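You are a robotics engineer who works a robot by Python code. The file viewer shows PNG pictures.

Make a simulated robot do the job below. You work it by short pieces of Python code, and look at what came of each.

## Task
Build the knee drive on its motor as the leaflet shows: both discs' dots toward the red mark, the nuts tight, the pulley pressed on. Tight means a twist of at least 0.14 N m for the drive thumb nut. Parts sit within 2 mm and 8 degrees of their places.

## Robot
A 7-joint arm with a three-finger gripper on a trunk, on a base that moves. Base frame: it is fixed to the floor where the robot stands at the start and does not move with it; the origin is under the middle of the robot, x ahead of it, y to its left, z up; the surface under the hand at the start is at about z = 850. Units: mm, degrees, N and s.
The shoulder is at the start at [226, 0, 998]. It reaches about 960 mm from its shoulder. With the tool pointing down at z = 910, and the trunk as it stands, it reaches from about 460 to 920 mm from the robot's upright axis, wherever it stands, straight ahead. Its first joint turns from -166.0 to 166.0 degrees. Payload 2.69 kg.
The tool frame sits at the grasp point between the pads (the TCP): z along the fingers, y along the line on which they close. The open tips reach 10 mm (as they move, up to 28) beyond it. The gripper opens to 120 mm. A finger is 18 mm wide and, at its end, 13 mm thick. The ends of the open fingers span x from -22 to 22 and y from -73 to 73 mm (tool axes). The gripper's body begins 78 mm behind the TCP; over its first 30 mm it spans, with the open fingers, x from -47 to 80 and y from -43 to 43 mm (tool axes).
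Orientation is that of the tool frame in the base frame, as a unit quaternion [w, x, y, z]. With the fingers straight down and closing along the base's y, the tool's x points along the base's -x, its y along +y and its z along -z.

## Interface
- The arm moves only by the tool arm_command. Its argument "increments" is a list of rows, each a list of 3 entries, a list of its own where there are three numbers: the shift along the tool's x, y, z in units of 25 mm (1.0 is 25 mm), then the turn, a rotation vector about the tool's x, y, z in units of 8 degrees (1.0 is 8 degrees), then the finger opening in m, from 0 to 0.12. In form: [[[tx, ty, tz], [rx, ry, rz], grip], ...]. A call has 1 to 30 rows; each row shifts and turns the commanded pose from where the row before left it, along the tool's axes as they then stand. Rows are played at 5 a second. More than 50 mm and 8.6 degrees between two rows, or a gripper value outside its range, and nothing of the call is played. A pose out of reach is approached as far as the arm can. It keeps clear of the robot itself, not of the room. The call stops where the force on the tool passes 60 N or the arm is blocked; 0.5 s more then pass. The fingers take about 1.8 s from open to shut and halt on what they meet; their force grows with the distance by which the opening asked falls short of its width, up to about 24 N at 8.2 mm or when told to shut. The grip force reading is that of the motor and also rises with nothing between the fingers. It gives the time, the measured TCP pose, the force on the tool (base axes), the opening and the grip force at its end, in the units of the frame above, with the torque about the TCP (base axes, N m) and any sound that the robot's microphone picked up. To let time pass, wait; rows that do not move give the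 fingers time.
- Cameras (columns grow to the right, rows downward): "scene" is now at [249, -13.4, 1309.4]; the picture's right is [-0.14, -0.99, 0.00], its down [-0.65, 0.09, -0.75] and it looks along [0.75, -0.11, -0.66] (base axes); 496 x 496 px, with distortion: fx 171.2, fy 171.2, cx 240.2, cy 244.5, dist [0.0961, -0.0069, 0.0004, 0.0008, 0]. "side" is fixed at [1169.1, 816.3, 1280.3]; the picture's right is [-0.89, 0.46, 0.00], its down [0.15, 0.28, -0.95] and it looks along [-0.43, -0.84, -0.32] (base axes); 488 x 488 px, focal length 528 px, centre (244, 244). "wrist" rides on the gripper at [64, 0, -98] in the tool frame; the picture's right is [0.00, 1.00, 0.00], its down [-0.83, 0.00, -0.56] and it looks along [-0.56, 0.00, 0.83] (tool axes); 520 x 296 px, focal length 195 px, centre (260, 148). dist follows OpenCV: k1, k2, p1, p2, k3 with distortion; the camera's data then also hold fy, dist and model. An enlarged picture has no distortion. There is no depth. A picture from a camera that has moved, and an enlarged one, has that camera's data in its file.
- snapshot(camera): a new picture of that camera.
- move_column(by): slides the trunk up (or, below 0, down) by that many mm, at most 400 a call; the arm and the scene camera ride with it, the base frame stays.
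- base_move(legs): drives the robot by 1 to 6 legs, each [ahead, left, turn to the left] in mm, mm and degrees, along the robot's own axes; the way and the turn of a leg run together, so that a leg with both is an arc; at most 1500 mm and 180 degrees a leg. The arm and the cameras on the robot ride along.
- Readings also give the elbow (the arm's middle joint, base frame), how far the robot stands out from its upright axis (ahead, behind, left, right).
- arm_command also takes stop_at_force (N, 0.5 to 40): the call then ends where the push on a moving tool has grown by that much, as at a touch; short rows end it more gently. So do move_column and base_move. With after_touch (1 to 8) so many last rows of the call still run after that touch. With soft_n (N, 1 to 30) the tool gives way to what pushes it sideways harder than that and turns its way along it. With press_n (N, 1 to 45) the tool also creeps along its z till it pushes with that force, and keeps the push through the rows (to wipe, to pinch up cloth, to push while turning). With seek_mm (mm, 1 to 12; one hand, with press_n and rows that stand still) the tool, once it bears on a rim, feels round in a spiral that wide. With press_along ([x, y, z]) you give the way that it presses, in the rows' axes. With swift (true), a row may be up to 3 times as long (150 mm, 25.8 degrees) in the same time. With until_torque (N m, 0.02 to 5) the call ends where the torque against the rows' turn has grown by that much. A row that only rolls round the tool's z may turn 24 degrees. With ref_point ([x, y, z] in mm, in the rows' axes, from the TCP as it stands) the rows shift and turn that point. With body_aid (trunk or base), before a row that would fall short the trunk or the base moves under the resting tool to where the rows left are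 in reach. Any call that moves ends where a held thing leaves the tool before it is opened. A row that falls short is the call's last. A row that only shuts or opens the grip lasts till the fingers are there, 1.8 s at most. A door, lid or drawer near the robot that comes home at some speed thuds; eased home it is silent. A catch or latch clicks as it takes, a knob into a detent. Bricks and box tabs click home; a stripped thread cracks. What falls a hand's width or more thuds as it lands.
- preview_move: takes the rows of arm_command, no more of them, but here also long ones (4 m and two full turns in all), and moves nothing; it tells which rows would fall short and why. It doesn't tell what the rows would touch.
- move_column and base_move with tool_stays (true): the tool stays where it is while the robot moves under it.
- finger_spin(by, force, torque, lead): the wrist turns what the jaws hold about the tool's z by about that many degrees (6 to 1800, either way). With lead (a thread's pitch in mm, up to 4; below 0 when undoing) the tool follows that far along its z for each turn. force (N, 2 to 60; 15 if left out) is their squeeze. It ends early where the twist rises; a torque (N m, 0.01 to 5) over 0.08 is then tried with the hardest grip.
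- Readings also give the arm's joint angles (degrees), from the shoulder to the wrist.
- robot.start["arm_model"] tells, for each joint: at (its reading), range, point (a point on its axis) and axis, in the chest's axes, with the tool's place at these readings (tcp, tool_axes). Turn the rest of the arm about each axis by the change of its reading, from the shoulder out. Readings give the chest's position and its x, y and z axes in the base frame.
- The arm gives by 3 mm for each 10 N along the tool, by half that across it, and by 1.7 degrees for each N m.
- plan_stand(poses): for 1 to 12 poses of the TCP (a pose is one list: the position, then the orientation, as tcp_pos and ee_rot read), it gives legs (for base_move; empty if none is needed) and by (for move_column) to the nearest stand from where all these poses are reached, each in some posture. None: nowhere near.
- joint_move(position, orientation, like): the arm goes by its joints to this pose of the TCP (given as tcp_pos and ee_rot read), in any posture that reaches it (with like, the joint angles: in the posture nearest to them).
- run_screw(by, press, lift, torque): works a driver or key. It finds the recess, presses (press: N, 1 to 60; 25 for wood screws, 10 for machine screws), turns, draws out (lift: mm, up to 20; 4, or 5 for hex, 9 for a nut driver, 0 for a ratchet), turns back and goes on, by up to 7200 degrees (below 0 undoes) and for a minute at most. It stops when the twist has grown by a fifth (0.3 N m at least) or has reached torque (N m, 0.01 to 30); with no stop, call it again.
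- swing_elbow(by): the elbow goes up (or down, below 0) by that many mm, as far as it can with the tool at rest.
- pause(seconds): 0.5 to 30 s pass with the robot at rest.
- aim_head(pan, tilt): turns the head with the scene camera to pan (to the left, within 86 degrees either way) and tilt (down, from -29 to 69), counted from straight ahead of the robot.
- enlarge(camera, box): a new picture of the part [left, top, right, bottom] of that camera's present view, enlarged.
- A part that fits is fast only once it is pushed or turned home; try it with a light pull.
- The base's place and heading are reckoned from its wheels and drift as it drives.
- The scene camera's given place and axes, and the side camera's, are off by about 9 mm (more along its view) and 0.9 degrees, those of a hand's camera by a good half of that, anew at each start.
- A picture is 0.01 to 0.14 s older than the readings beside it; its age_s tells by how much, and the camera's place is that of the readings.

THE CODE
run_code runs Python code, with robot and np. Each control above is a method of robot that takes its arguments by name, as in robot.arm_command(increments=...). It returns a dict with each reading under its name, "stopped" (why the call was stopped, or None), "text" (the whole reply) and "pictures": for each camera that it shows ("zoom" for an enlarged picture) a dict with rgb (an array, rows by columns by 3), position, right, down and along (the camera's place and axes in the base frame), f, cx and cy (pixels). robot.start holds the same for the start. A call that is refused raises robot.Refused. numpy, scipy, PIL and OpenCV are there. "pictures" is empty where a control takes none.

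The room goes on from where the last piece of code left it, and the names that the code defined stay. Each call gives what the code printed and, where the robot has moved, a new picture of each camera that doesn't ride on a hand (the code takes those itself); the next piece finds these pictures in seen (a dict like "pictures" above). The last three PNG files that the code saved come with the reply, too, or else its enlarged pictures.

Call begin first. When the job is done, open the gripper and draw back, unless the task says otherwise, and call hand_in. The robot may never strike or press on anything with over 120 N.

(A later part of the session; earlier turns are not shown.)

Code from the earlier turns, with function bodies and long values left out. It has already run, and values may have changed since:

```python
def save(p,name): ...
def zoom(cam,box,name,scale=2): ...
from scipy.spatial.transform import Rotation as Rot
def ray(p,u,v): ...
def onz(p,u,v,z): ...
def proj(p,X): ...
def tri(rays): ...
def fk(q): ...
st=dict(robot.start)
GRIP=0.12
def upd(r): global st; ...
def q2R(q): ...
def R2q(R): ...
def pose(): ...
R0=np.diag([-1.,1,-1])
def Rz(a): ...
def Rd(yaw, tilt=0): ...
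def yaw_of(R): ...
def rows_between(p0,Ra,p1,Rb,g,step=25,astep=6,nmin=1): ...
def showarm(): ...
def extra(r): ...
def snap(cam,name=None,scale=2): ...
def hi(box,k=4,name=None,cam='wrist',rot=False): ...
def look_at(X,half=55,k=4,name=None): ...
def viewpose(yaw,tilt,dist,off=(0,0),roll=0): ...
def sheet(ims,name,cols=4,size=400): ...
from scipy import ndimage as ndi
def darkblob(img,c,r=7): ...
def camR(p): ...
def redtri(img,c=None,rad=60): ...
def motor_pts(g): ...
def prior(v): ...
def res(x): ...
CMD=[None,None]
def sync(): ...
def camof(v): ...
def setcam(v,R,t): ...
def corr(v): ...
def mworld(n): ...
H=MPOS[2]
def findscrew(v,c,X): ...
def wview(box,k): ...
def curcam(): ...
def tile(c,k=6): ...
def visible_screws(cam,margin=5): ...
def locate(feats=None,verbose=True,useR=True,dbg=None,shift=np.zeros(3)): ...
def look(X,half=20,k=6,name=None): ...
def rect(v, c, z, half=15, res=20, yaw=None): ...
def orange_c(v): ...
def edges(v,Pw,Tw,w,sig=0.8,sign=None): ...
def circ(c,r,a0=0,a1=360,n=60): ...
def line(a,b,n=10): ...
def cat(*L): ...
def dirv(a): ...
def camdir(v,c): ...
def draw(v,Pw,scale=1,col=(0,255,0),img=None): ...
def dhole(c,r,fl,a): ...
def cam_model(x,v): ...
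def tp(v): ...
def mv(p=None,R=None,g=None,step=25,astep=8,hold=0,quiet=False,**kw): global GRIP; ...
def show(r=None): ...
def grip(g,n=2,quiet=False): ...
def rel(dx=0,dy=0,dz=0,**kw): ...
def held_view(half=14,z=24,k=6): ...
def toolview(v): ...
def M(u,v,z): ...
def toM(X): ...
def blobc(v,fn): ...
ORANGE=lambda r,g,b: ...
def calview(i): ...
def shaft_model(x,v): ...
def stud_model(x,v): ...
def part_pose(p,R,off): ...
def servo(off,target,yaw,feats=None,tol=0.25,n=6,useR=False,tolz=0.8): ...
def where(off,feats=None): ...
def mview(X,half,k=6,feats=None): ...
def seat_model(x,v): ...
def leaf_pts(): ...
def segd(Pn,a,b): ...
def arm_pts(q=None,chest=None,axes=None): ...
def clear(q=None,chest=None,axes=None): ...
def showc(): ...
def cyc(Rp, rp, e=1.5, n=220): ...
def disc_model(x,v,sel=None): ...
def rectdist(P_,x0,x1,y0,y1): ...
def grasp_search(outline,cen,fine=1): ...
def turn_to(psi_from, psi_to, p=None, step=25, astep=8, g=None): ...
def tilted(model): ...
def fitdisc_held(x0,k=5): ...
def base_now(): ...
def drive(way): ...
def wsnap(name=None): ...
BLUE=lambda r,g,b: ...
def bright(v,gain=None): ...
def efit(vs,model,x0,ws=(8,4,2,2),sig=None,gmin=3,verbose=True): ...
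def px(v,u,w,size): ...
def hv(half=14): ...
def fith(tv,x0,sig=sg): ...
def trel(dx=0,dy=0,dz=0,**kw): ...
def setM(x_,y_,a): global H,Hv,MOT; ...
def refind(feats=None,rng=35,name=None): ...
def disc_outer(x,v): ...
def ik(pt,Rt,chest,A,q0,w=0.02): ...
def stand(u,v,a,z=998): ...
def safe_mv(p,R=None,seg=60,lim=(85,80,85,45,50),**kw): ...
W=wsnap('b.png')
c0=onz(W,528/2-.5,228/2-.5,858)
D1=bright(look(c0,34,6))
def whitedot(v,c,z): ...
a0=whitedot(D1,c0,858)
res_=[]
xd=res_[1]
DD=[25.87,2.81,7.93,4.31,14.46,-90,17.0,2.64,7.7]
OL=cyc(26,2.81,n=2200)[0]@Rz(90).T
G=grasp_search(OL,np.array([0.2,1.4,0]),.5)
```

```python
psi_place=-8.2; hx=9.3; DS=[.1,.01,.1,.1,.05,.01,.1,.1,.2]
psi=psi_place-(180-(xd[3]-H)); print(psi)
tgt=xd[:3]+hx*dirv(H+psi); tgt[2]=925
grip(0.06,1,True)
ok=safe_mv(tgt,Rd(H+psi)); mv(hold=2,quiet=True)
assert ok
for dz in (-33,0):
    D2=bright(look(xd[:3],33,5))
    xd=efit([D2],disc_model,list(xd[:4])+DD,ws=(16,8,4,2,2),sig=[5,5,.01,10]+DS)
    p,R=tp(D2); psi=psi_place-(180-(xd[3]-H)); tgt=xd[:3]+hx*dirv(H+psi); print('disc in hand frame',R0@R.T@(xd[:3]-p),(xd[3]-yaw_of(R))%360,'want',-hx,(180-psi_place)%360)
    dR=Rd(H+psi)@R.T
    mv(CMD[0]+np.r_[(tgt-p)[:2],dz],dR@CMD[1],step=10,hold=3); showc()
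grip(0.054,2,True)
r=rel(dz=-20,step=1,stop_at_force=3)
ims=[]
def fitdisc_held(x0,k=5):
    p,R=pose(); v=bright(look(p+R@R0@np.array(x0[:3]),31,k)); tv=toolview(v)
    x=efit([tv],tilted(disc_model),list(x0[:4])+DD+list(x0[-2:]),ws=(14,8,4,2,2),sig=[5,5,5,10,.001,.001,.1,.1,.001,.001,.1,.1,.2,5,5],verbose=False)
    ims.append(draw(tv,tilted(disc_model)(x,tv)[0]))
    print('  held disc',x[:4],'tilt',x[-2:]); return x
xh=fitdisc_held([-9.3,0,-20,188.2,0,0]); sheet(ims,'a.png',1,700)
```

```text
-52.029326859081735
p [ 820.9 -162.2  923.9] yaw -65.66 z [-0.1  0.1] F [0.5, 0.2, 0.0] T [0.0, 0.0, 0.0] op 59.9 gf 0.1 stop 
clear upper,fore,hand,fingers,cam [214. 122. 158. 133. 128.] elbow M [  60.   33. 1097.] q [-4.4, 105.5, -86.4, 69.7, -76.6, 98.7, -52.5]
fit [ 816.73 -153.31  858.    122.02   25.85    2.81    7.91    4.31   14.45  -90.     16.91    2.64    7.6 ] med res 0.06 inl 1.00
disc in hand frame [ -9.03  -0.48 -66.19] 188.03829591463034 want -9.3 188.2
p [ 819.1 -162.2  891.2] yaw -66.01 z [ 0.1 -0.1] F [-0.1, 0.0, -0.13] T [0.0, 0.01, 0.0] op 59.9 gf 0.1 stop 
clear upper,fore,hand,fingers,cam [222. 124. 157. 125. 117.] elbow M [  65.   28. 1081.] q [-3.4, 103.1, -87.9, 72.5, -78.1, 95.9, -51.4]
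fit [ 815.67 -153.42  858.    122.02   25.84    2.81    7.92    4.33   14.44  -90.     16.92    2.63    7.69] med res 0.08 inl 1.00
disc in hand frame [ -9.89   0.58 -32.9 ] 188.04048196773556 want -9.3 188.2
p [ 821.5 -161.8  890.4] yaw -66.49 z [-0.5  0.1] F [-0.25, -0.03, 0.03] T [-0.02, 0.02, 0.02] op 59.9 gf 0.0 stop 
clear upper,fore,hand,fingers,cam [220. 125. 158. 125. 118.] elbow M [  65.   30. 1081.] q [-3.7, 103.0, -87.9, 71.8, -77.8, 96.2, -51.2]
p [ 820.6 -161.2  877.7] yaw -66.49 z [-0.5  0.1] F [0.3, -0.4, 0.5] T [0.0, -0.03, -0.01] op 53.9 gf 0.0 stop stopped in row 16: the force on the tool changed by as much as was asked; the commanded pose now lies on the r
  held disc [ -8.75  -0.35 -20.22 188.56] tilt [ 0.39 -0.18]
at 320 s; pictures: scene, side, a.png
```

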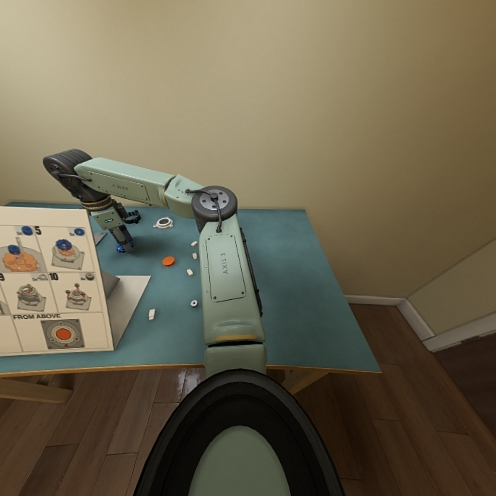

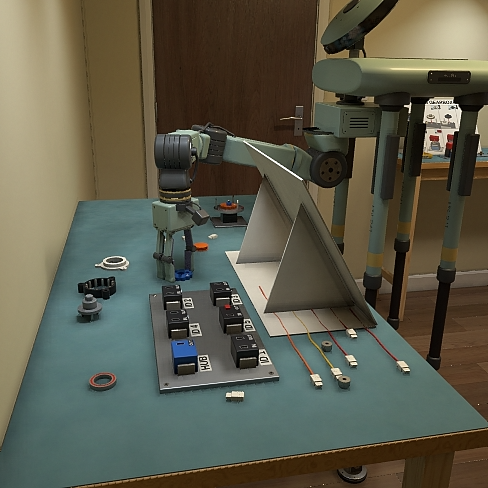

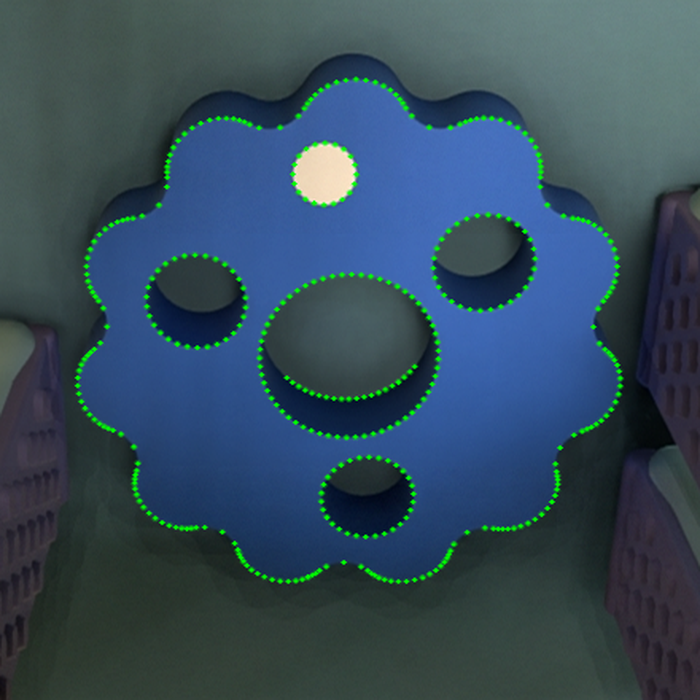

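```python
ims=[]
rel(dz=0.6,quiet=True); grip(0.0505,2,True); grip(0.044,3)
rel(dz=2.5,step=1,hold=2); xh=fitdisc_held(xh)
upd(robot.pause(seconds=3)); show(); xh=fitdisc_held(xh)
assert st['grip_force']>6 and np.abs(xh[-2:]).max()<2
rel(dz=20,step=5,quiet=True)
ok=safe_mv(CMD[0]+[0,0,70],step=12) and safe_mv(M(210,160,975),step=15) and safe_mv(M(60,0,975),Rd(H+180-xh[3]),step=15,astep=5)
sheet(ims,'a.png',2,600)
```

```text
p [ 820.7 -161.2  878.1] yaw -66.59 z [-0.4  0.1] F [0.23, -0.3, 0.37] T [0.01, -0.01, -0.02] op 48.8 gf 11.3 stop 
p [ 820.8 -162.4  881.1] yaw -66.59 z [-0.4  0.1] F [-0.43, 0.2, -0.44] T [0.01, -0.02, 0.01] op 48.8 gf 11.1 stop 
  held disc [ -8.73  -0.12 -20.58 188.69] tilt [ 0.36 -0.14]
p [ 820.9 -162.4  881. ] yaw -66.59 z [-0.4  0.1] F [-0.01, -0.07, -0.07] T [-0.02, 0.04, -0.01] op 48.8 gf 11.1 stop 
  held disc [ -8.73  -0.12 -20.58 188.69] tilt [ 0.34 -0.14]
p [ 820.8 -161.4  970.7] yaw -66.59 z [-0.4  0.1] F [-0.2, 0.5, -0.8] T [0.03, -0.01, 0.05] op 48.8 gf 11.3 stop 
clear upper,fore,hand,fingers,cam [202. 126. 158. 148. 120.] elbow M [  51.   43. 1118.] q [-6.2, 108.9, -84.6, 64.8, -74.4, 102.8, -53.9]
p [ 800.2 -371.5  974.8] yaw -66.43 z [-0.4  0.2] F [-0.9, -0.3, 0.0] T [0.01, 0.03, 0.0] op 48.8 gf 11.7 stop 
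clear upper,fore,hand,fingers,cam [335. 223. 205. 216. 148.] elbow M [  39. -144. 1117.] q [25.6, 107.9, -77.0, 87.3, -71.9, 103.4, -61.8]
p [ 613.3 -490.   975.9] yaw -23.07 z [-0.1  0.1] F [0.1, 0.7, 1.8] T [-0.03, 0.02, -0.02] op 48.8 gf 11.8 stop 
clear upper,fore,hand,fingers,cam [339. 263. 247. 252. 232.] elbow M [ -94. -313. 1116.] q [61.8, 106.5, -62.4, 123.0, -60.4, 102.4, -102.5]
at 339 s; pictures: scene, side, a.png
```

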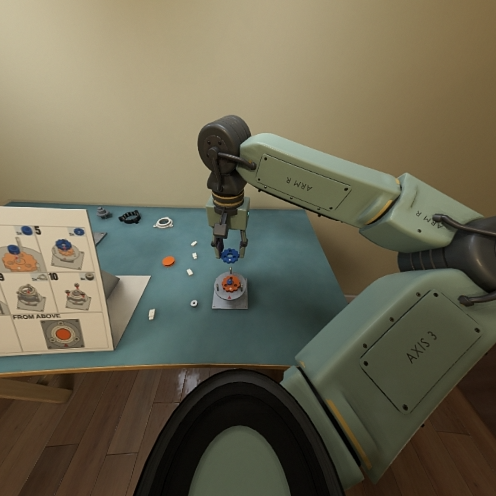

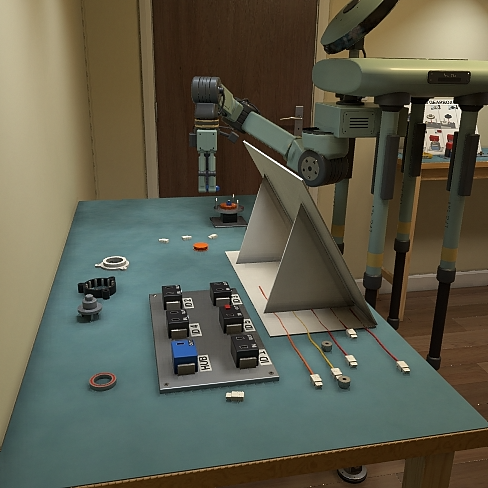

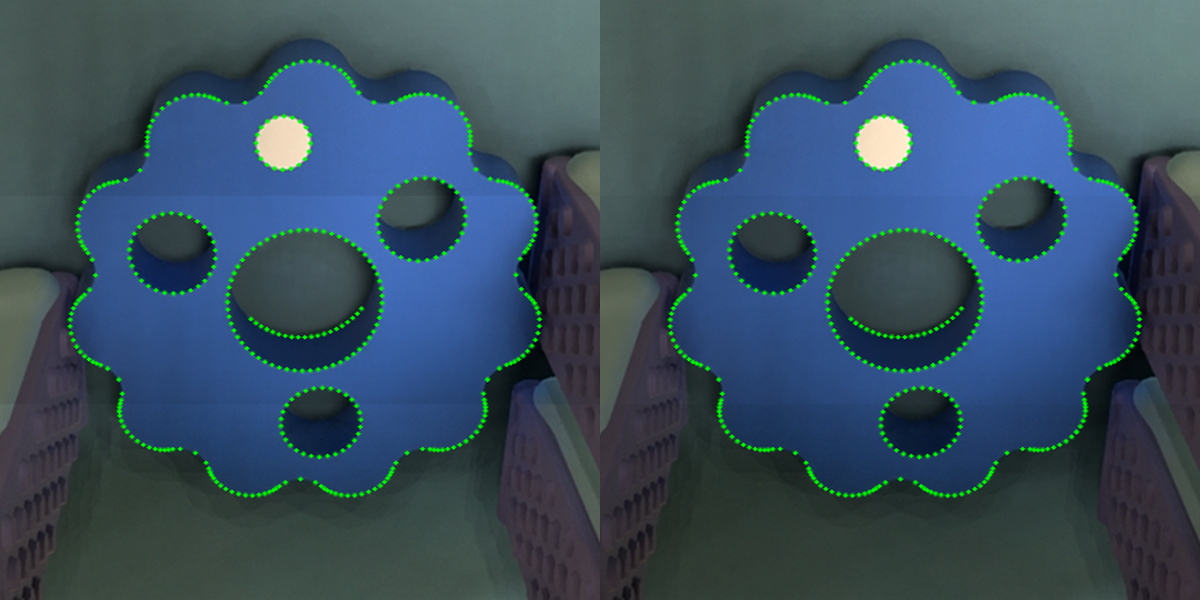

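```python
mv(M(9,0,970),step=12,hold=3,quiet=True)
refind(['S0','S1'],20)
ims=[]; xh=fitdisc_held(xh)
off=np.array([xh[0],xh[1],xh[2]-7.7]); F01=['S0','S1']
p,R=servo(off,M(0.2,1.37,928),H+180-xh[3],F01,tol=.6,n=3)
r=rel(dz=-15.5,step=2.5,stop_at_force=3,hold=3)
if not r['stopped']:
    p,R=servo(off,M(0.2,1.37,912),H+180-xh[3],F01,tol=.3,n=5)
zoom('side',[208,180,252,224],'c.png',1.5); snap('wrist','a.png');
```

```text
coarse [ 0.36  0.12  0.12 -1.2 ]
  motor [ 555.24 -475.16  -14.2 ] screw distance 84.20791452056136
  held disc [ -8.64  -0.11 -20.85 188.72] tilt [ 0.3 -0.1]
  servo err (M axes) [ -1.32  -0.02 -14.45] yaw err 0.10 tilt [-0.12  0.06]
  servo err (M axes) [ 0.17 -0.11 -0.74] yaw err 0.13 tilt [-0.06  0.04]
p [ 563.6 -479.3  941. ] yaw -23.07 z [-0.1  0. ] F [-0.18, -0.09, -0.51] T [-0.02, 0.0, 0.03] op 48.8 gf 11.7 stop 
  servo err (M axes) [ 0.18  0.01 -1.06] yaw err 0.11 tilt [-0.12  0.12]
  servo err (M axes) [ 0.22 -0.12 -0.04] yaw err 0.12 tilt [-0.11 -0.01]
at 346 s; pictures: scene, side, c.png, a.png
```

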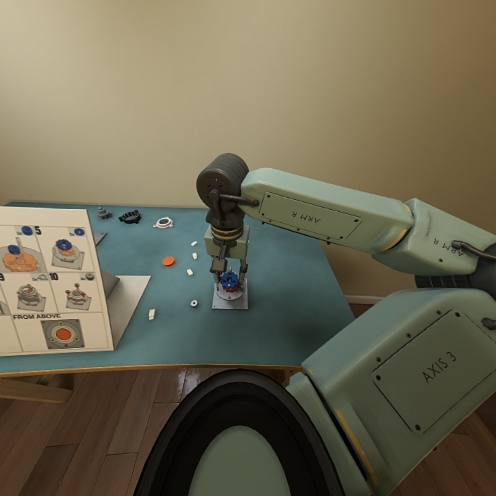

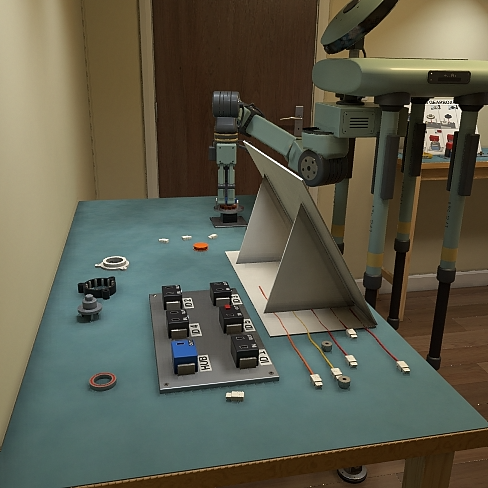

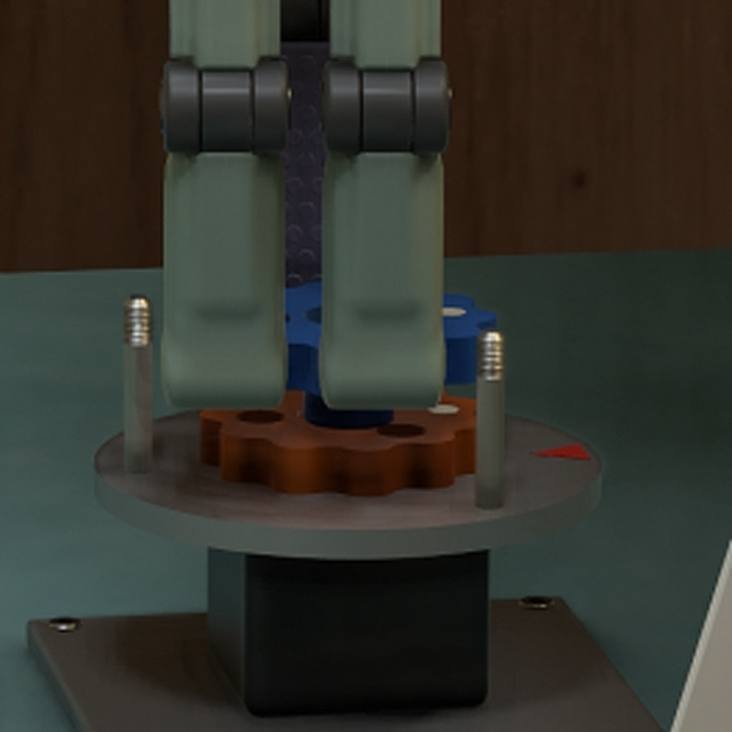

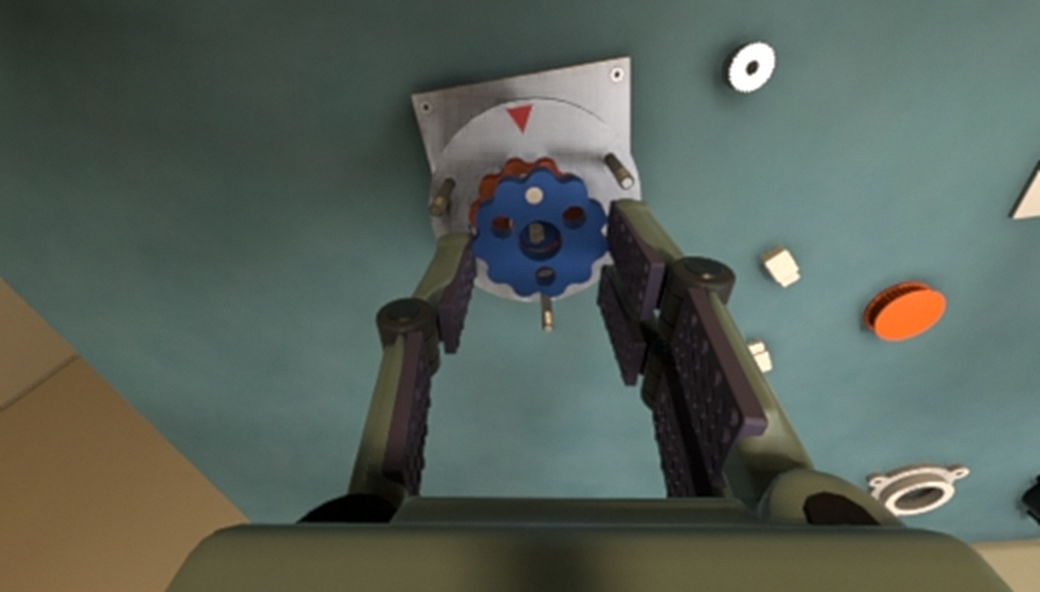

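```python
r=rel(dz=-9,step=.7,stop_at_force=3,hold=3); X=where(off,F01)
ims=[]; xh2=fitdisc_held(xh); sheet(ims,'a.png',1,700)
zoom('side',[208,180,252,224],'c.png',1.5);
```

```text
p [ 564.4 -478.1  932.4] yaw -23.07 z [-0.1  0. ] F [0.0, 0.27, -0.29] T [-0.03, -0.01, 0.01] op 48.8 gf 11.3 stop 
  part at [ -0.4    1.4  903.19] yaw-H -8.82 tilt [-0.11  0.1 ]
  held disc [ -8.71  -0.13 -20.65 188.73] tilt [0.29 0.13]
at 349 s; pictures: scene, side, a.png, c.png
```

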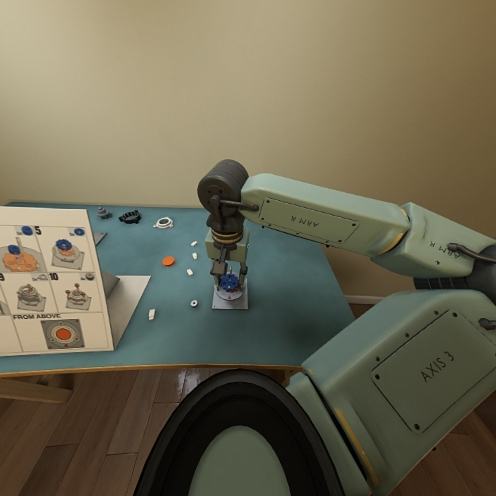

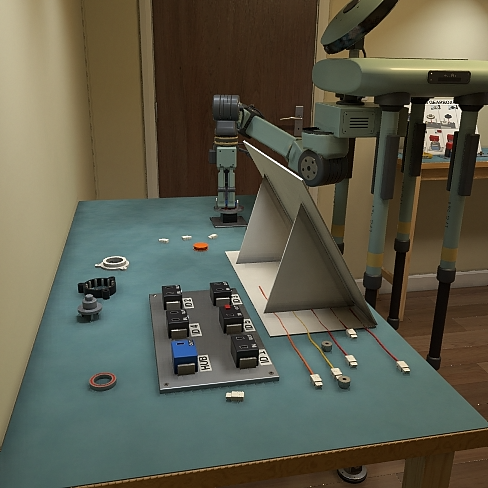

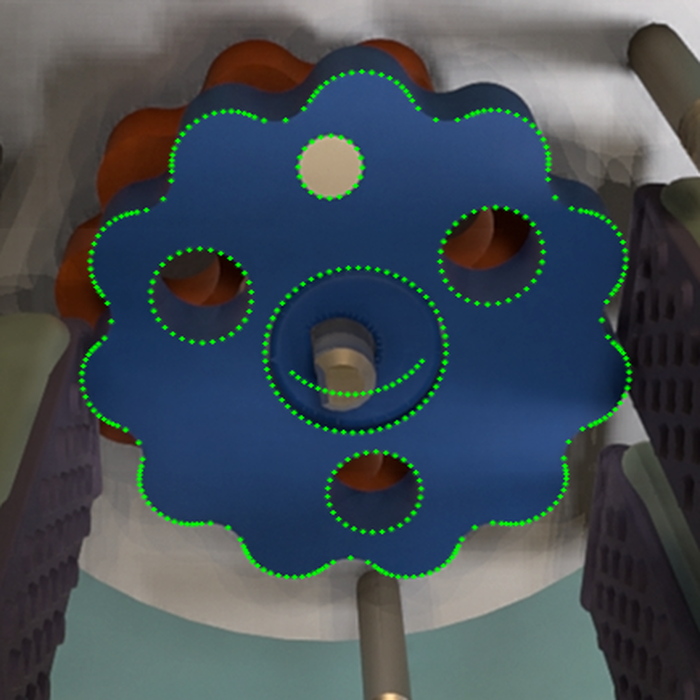

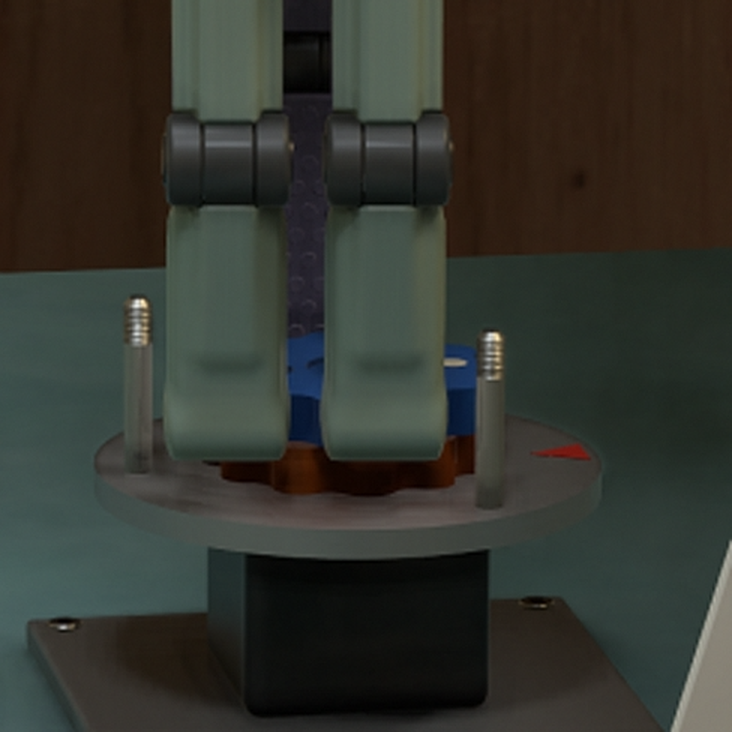

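```python
r=rel(dz=-1.0,step=.5,stop_at_force=3,hold=3); X=where(off,F01)
grip(0.055,2); rel(dz=12,step=3,quiet=True,stop_at_force=4); rel(dz=28,step=10,hold=2,quiet=True); grip(0.07,2,True)
Va=mview(M(0,0,905),34,5,F01)
mv(M(15,0,972),Rd(H-90),hold=3,quiet=True); mv(M(0,-10,972),Rd(H-90),hold=3); Vb=mview(M(0,0,905),34,5,['S1','S2'])
c=M(0,1.5,909.8)
xbd=efit([bright(Va),bright(Vb)],disc_model,[c[0],c[1],c[2],H+180]+DD,sig=[5,5,5,10,1,1,1,1,1,1,1,1,.1]); print(toM(xbd[:3]),(xbd[3]-H)%360)
def od_low(x,v):
    c=np.array(x[:3]); Q=Rz(x[3]+90); P_,T_=cyc(25.87,2.82); return (P_@Q.T+c,T_@Q.T)
sheet([draw(v,np.r_[disc_model(xbd,v)[0],od_low(np.r_[M(.25,-1.84,894.1),H+180],v)[0]],2) for v in (Va,Vb)],'a.png',2,750)
```

```text
p [ 563.7 -477.7  928.7] yaw -23.07 z [-0.1  0. ] F [0.02, -0.29, 0.55] T [-0.01, 0.01, 0.01] op 48.8 gf 11.8 stop 
  part at [ -0.41   1.38 902.25] yaw-H -8.84 tilt [-0.15  0.05]
p [ 563.8 -477.7  928.7] yaw -22.49 z [-0.1  0. ] F [-0.27, -0.01, 0.38] T [0.01, 0.02, -0.02] op 54.8 gf 0.2 stop 
p [ 553.1 -485.2  971.6] yaw -104.06 z [-0.  -0.2] F [-0.15, 0.07, -0.18] T [0.03, 0.04, -0.02] op 69.7 gf 0.1 stop 
fit [ 555.09 -473.9   909.76  166.03   25.81    2.76    8.      4.32   14.47  -89.97   16.97    2.65    7.67] med res 0.23 inl 0.97
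[ -0.45   1.19 909.76] 180.22168133261306
at 359 s; pictures: scene, side, a.png
```

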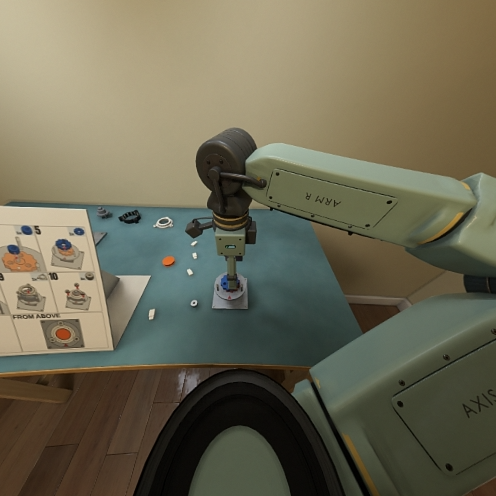

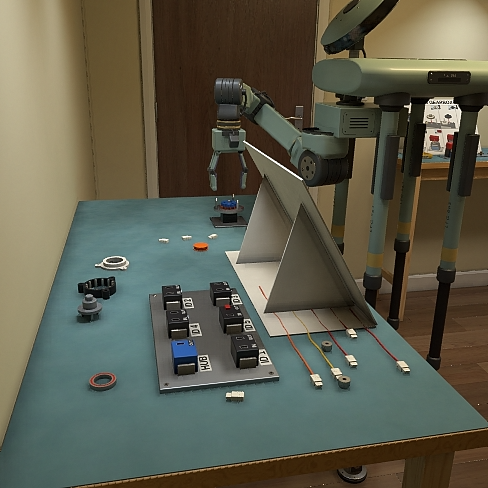

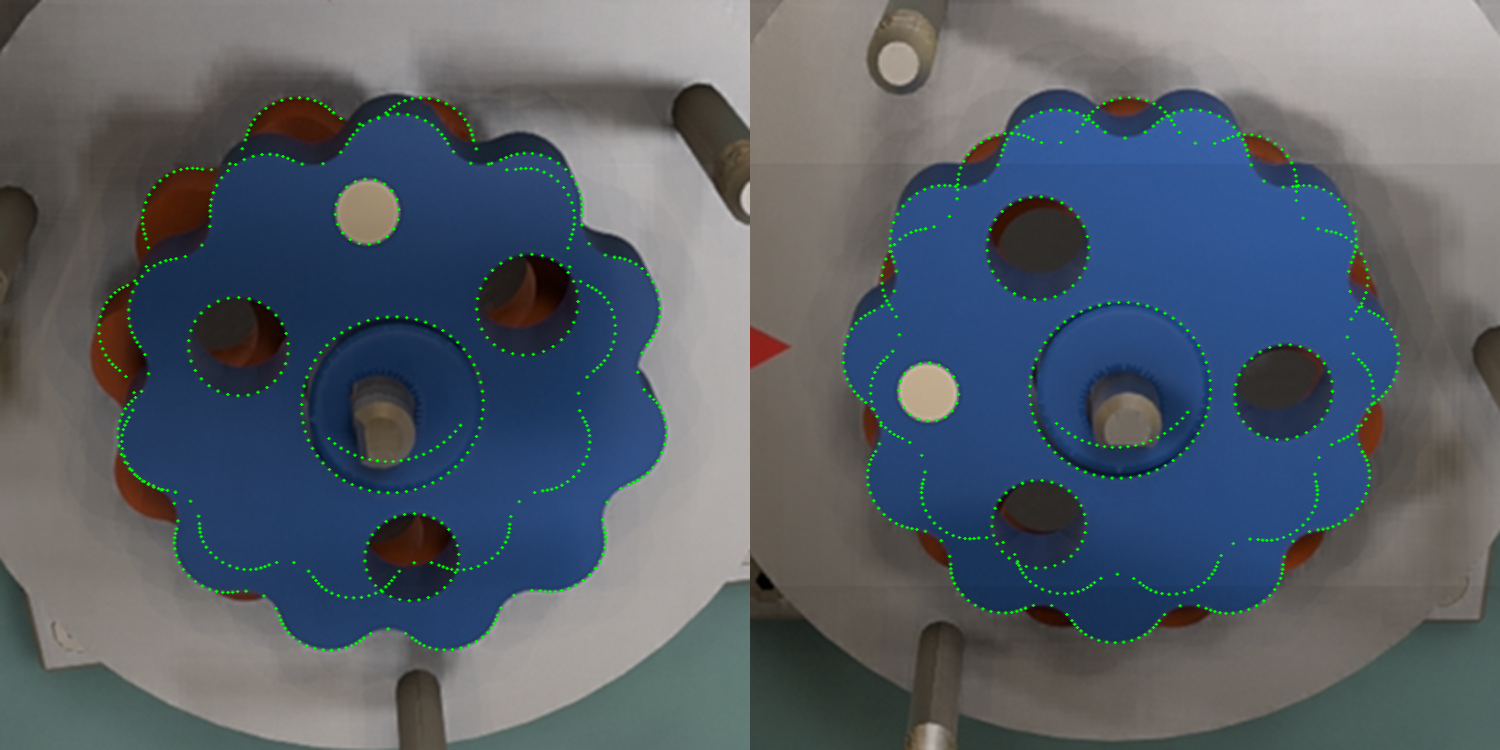

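```python
def best_posture(ptM,psi,b,z=1033):
    ch,A=stand(*b,z); out=[]
    for q0 in ([0,105,-90,50,-78,100,0],[0,115,-120,50,-50,80,0],[0,122,-145,50,-30,70,0],[0,122,145,50,30,70,0],[0,110,100,50,70,90,0]):
        q0=np.array(q0,float); d=M(*ptM)-(ch+A@[100,0,0]); q0[0]=-np.degrees(np.arctan2((A.T@d)[1],(A.T@d)[0]))-20*np.sign(q0[2])*np.sin(np.radians(abs(q0[2])))
        q0[6]=np.clip(-110-psi,-170,170)
        q,e=ik(M(*ptM),Rd(H+psi),ch,A,q0,.01)
        if e<1.5: out.append((min(clear(q,ch,A.T)[:2]),q,toM(arm_pts(q,ch,A.T)[2][3])))
    return out
for nm,pt in dict(ring=(335,430,880),carrier=(342,515,900),cover=(310,270,880)).items():
    for b in [(-495,50,0),(-495,150,0),(-495,250,0),(-495,400,0),(-495,520,0)]:
        print(nm,b,[(int(c),int(q[1]),int(q[2]),int(q[3]),e.round().astype(int).tolist()) for c,q,e in best_posture(pt,-120,b)])
```

```text
ring (-495, 50, 0) [(55, 97, -94, 23, [53, 207, 1078]), (44, 103, -123, 23, [47, 211, 1097]), (31, 106, -145, 23, [41, 220, 1107]), (3, 106, 146, 23, [18, 256, 1107]), (3, 100, 106, 23, [11, 271, 1086])]
ring (-495, 150, 0) [(79, 98, -92, 54, [87, 168, 1088]), (62, 112, -120, 54, [69, 188, 1153]), (58, 119, -141, 54, [51, 218, 1186]), (69, 120, 146, 54, [-7, 341, 1192]), (12, 107, 109, 54, [-25, 397, 1131])]
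ring (-495, 250, 0) [(48, 99, -90, 67, [79, 175, 1091]), (48, 115, -117, 67, [59, 204, 1176]), (70, 123, -136, 67, [43, 240, 1213]), (87, 123, 136, 67, [-13, 430, 1213]), (38, 112, 112, 67, [-21, 479, 1161])]
ring (-495, 400, 0) [(3, 99, -89, 75, [40, 222, 1091]), (56, 117, -114, 75, [25, 256, 1185]), (83, 123, -126, 75, [20, 285, 1217]), (89, 123, 126, 75, [7, 543, 1217]), (65, 117, 115, 75, [9, 570, 1188])]
ring (-495, 520, 0) [(3, 98, -88, 74, [3, 289, 1089]), (54, 115, -113, 74, [-4, 321, 1177]), (90, 123, -128, 74, [-5, 356, 1216]), (77, 123, 128, 74, [32, 600, 1216]), (50, 117, 116, 74, [40, 627, 1185])]
carrier (-495, 50, 0) []
carrier (-495, 150, 0) [(3, 99, -94, 22, [54, 301, 1088]), (4, 104, -123, 22, [48, 306, 1105]), (2, 107, -145, 22, [42, 313, 1114]), (3, 107, 146, 22, [23, 346, 1114]), (5, 101, 106, 22, [17, 361, 1095])]
carrier (-495, 250, 0) [(5, 100, -91, 53, [86, 263, 1097]), (21, 113, -119, 53, [67, 281, 1160]), (52, 120, -141, 53, [49, 310, 1192]), (77, 121, 146, 53, [-4, 432, 1198]), (21, 108, 108, 53, [-19, 488, 1139])]
carrier (-495, 400, 0) [(2, 100, -88, 69, [66, 284, 1100]), (49, 117, -115, 69, [46, 313, 1186]), (75, 123, -128, 69, [36, 340, 1216]), (92, 123, 128, 69, [-7, 567, 1216]), (57, 116, 112, 69, [-7, 601, 1179])]
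carrier (-495, 520, 0) [(4, 100, -87, 73, [32, 332, 1099]), (62, 117, -113, 73, [17, 364, 1188]), (87, 123, -125, 73, [13, 390, 1218]), (86, 123, 125, 73, [15, 645, 1217]), (66, 118, 115, 73, [19, 667, 1194])]
cover (-495, 50, 0) [(223, 99, -90, 71, [82, -10, 1092]), (204, 117, -117, 71, [58, 20, 1184]), (191, 123, -131, 71, [43, 48, 1215]), (85, 123, 131, 71, [-38, 259, 1215]), (43, 113, 111, 71, [-47, 301, 1167])]
cover (-495, 150, 0) [(182, 99, -88, 79, [59, 11, 1093]), (183, 119, -114, 79, [37, 47, 1195]), (177, 123, -123, 79, [29, 66, 1218]), (88, 123, 123, 79, [-28, 345, 1218]), (56, 116, 110, 79, [-30, 376, 1181])]
cover (-495, 250, 0) [(134, 99, -88, 82, [25, 49, 1091]), (145, 119, -112, 82, [9, 87, 1196]), (143, 123, -120, 82, [5, 106, 1220]), (92, 123, 120, 82, [-6, 412, 1219]), (71, 119, 112, 82, [-3, 432, 1196])]
cover (-495, 400, 0) [(81, 98, -88, 79, [-26, 139, 1089]), (85, 116, -111, 79, [-32, 173, 1184]), (95, 123, -123, 79, [-30, 202, 1218]), (78, 123, 123, 79, [31, 476, 1218]), (62, 119, 116, 79, [38, 493, 1199])]
cover (-495, 520, 0) [(11, 98, -89, 67, [-49, 239, 1087]), (40, 113, -112, 67, [-49, 265, 1163]), (78, 122, -131, 67, [-39, 302, 1206]), (70, 123, 136, 67, [43, 493, 1213]), (35, 115, 117, 67, [62, 527, 1176])]
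at 359 s; pictures: none, as the robot has not moved
```

```python
for nm,pt in dict(ring=(335,430,880),carrier=(342,515,900),cover=(310,270,880)).items():
    for b in [(-420,0,0),(-420,60,0),(-420,110,0),(-385,0,0),(-385,50,0),(-385,90,0)]:
        print(nm,b,[(int(c),int(q[1]),int(q[2]),int(q[3]),e.round().astype(int).tolist()) for c,q,e in best_posture(pt,-120,b,1020)[:2]])
zoom('side',[290,20,488,488],'a.png',2)
mv(M(0,-10,1005),Rd(H-90),hold=2)
W=corr(hi([0,0,200,160],4,'b.png')); print(base_now())
```

```text
ring (-420, 0, 0) [(155, 99, -92, 46, [138, 129, 1080]), (131, 111, -122, 46, [118, 141, 1134])]
ring (-420, 60, 0) [(150, 100, -91, 62, [156, 117, 1085]), (127, 116, -120, 62, [128, 137, 1163])]
ring (-420, 110, 0) [(130, 100, -89, 71, [160, 114, 1087]), (112, 119, -118, 71, [128, 141, 1180])]
ring (-385, 0, 0) [(185, 100, -91, 58, [180, 104, 1084]), (160, 115, -121, 58, [152, 121, 1158])]
ring (-385, 50, 0) [(170, 100, -90, 69, [192, 99, 1088]), (147, 119, -119, 69, [157, 122, 1180])]
ring (-385, 90, 0) [(149, 101, -89, 76, [195, 97, 1089]), (131, 121, -118, 76, [156, 126, 1193])]
carrier (-420, 0, 0) []
carrier (-420, 60, 0) [(59, 100, -93, 30, [112, 241, 1084]), (44, 107, -123, 30, [101, 246, 1113])]
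carrier (-420, 110, 0) [(70, 101, -91, 49, [144, 216, 1091]), (47, 113, -121, 49, [121, 229, 1150])]
carrier (-385, 0, 0) []
carrier (-385, 50, 0) [(102, 101, -92, 44, [159, 207, 1089]), (80, 112, -122, 44, [139, 216, 1139])]
carrier (-385, 90, 0) [(100, 101, -90, 56, [178, 195, 1093]), (76, 116, -120, 56, [150, 210, 1163])]
cover (-420, 0, 0) [(260, 100, -87, 84, [155, -56, 1090]), (240, 123, -115, 84, [115, -21, 1205])]
cover (-420, 60, 0) [(222, 100, -86, 90, [143, -50, 1089]), (223, 123, -111, 90, [104, -12, 1210])]
cover (-420, 110, 0) [(185, 100, -85, 95, [127, -41, 1088]), (189, 123, -109, 95, [91, -1, 1212])]
cover (-385, 0, 0) [(262, 101, -86, 92, [188, -70, 1092]), (254, 123, -111, 92, [145, -37, 1211])]
cover (-385, 50, 0) [(220, 100, -85, 97, [176, -65, 1090]), (221, 123, -107, 97, [135, -31, 1213])]
cover (-385, 90, 0) [(187, 100, -84, 101, [162, -59, 1089]), (187, 123, -105, 101, [123, -24, 1214])]
p [ 553.4 -484.3 1004.7] yaw -104.06 z [-0.  -0.2] F [-0.44, 0.2, 0.63] T [0.01, 0.02, -0.02] op 69.7 gf 0.0 stop 
[-511.79  -29.65    0.3 ]
at 360 s; pictures: scene, side, a.png, b.png
```

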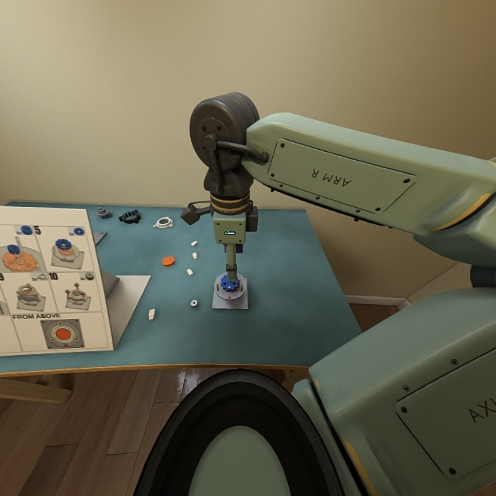

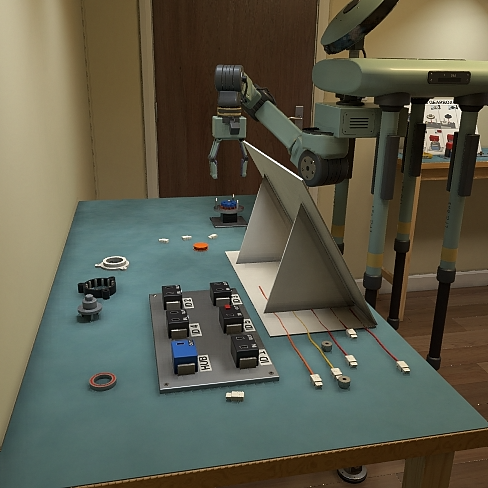

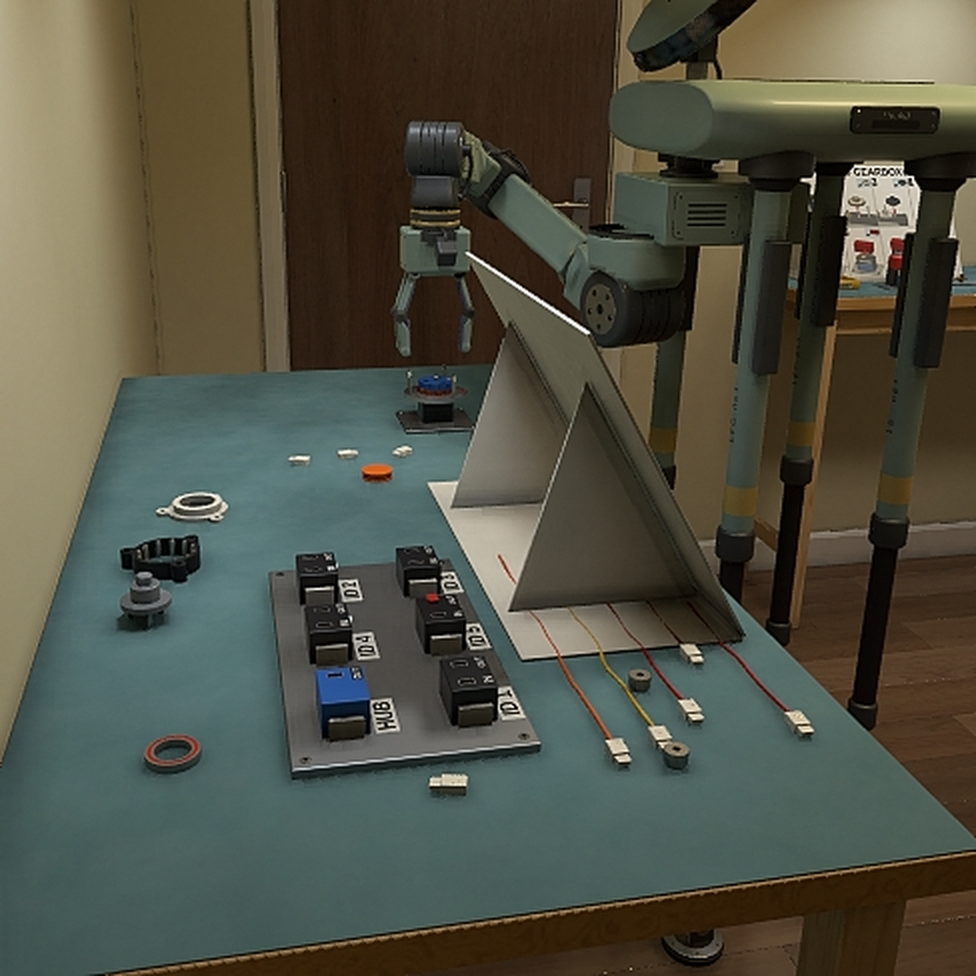

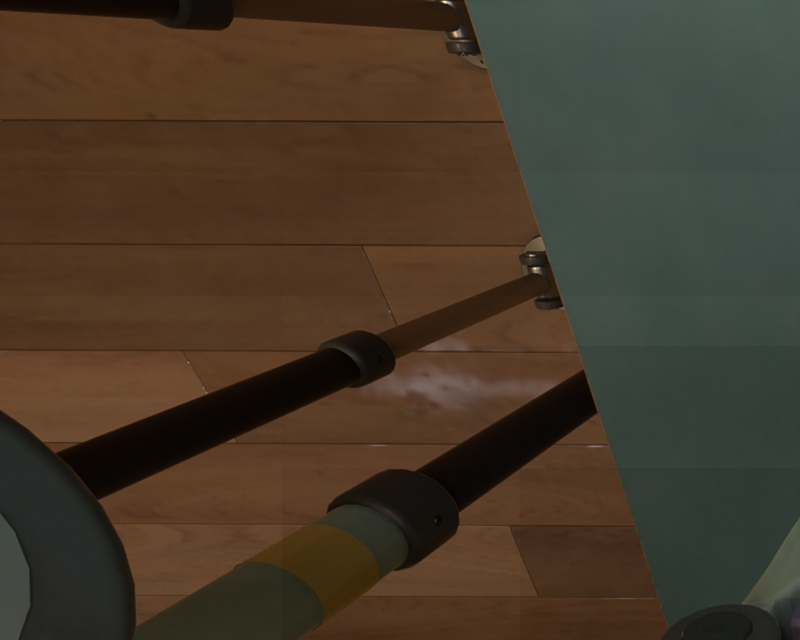

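```python
def wallgap(t,R):
    pts=[t+R@np.array(a,float) for a in ([80,25,-110],[80,-25,-110],[-47,43,-100],[-47,-43,-100],[47,45,-100],[47,-45,-100],[22,GRIP*500+22,-20],[-22,GRIP*500+22,-20],[0,-GRIP*500-22,-20])]
    return 432-max(max(toM(p)[0] for p in pts),toM(t-235*R[:,2])[0]+68)
_safe=safe_mv
def safe_mv(p,R=None,**kw):
    R_=CMD[1] if R is None else R
    for s in (.25,.5,.75,1):
        rv=Rot.from_matrix(R_@CMD[1].T).as_rotvec()
        g=wallgap(CMD[0]+(np.array(p)-CMD[0])*s,Rot.from_rotvec(rv*s).as_matrix()@CMD[1])
        if g<12: print('  wall too near',g); return False
    return _safe(p,R,**kw)
mv(M(120,40,1000),Rd(H-30),g=0.1,hold=1)
drive([(-420,20,0)]); showc()
safe_mv(M(300,230,975),Rd(H-20)) and safe_mv(M(325,420,960),Rd(H-20))
mv(hold=2,quiet=True); W=wsnap('b.png')
```

```text
p [ 682.  -466.1  999.7] yaw -44.16 z [-0.1 -0.3] F [-0.1, -0.5, -0.3] T [-0.04, 0.01, 0.0] op 99.8 gf 0.1 stop 
base [-415.47   18.54    0.3 ] tcp M [211.8   87.78 999.4 ] op 99.8 0.0 None
clear upper,fore,hand,fingers,cam [254. 269. 244. 247. 167.] elbow M [  53. -215. 1125.] q [49.7, 108.5, -65.6, 109.5, -63.7, 105.6, -82.5]
p [ 903.3 -324.3  975.9] yaw -34.08 z [0.  0.1] F [0.0, 1.4, 0.8] T [0.02, -0.02, -0.02] op 99.8 gf 0.1 stop 
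clear upper,fore,hand,fingers,cam [253. 269. 278. 278. 207.] elbow M [ 137.  -78. 1118.] q [22.7, 108.4, -77.5, 85.9, -72.1, 103.1, -92.7]
p [ 975.6 -147.4  960.4] yaw -34.08 z [-0.1  0. ] F [-0.7, -0.1, -0.2] T [-0.01, -0.01, 0.0] op 99.8 gf 0.0 stop 
clear upper,fore,hand,fingers,cam [151. 165. 304. 283. 236.] elbow M [ 139.  126. 1107.] q [-11.8, 107.4, -87.3, 49.4, -78.2, 103.2, -96.9]
at 371 s; pictures: scene, side, b.png
```

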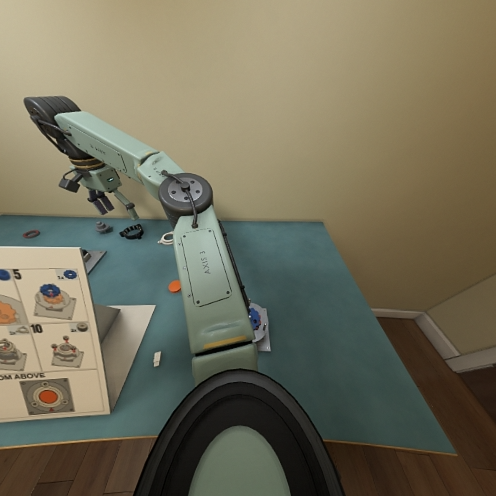

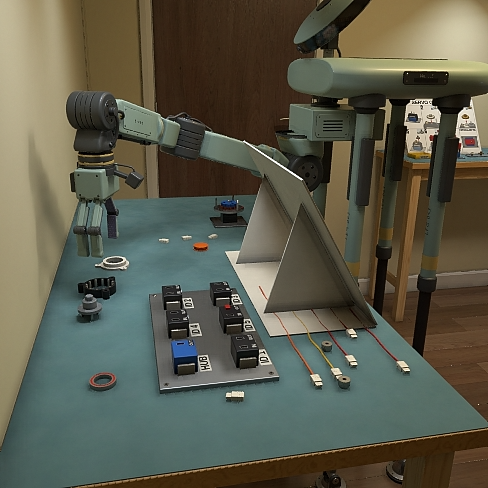

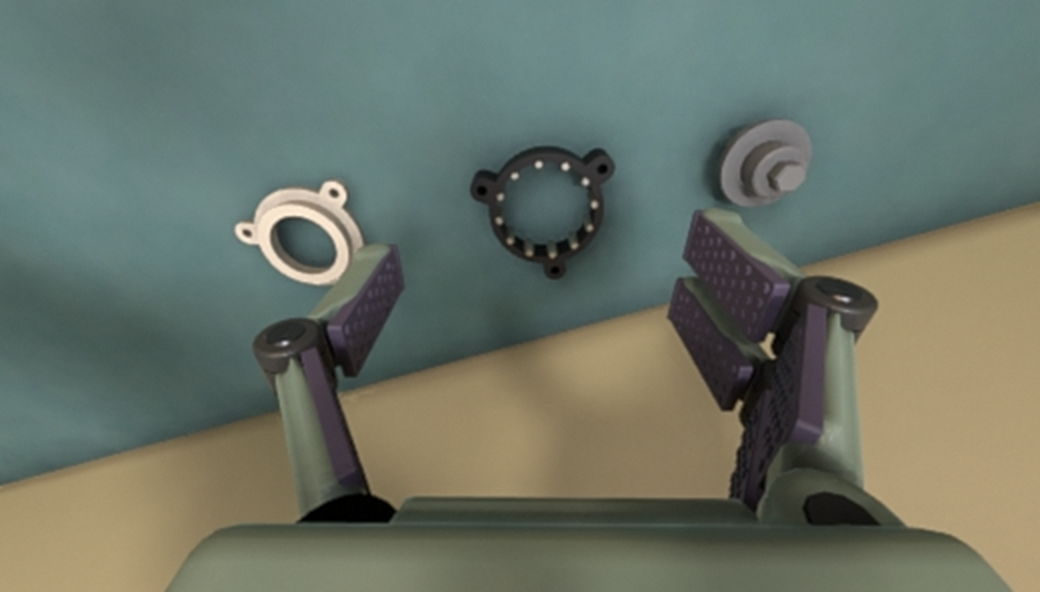

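```python
RG=onz(W,547/2-.5,209/2-.5,866); CAR=onz(W,766/2-.5,163/2-.5,870); COV=onz(W,303/2-.5,244/2-.5,864)
print(toM(RG),toM(CAR),toM(COV),toM(onz(W,300,326/2-2,850)))
COV0=look(COV,50,6); CAR0=look(CAR,36,6)
safe_mv(np.r_[RG[:2],935]+15*dirv(H-20)); mv(hold=2,quiet=True)
G1=bright(look(RG,50,6),1.8)
sheet([G1['rgb'],rect(G1,RG,866,48,8)],'a.png',2,780); sheet([COV0['rgb'],CAR0['rgb']],'b.png',2,600)
```

```text
[334.96 425.75 866.  ] [347.29 534.39 870.  ] [308.52 287.91 864.  ] [432.26 434.88 850.  ]
p [ 997.5 -152.6  936.1] yaw -34.08 z [-0.1  0.1] F [-0.1, -0.1, -0.3] T [-0.01, -0.02, 0.01] op 99.8 gf 0.0 stop 
clear upper,fore,hand,fingers,cam [143. 156. 327. 300. 266.] elbow M [ 138.  140. 1092.] q [-14.1, 105.2, -89.0, 43.2, -80.1, 101.7, -101.5]
at 372 s; pictures: scene, side, a.png, b.png
```

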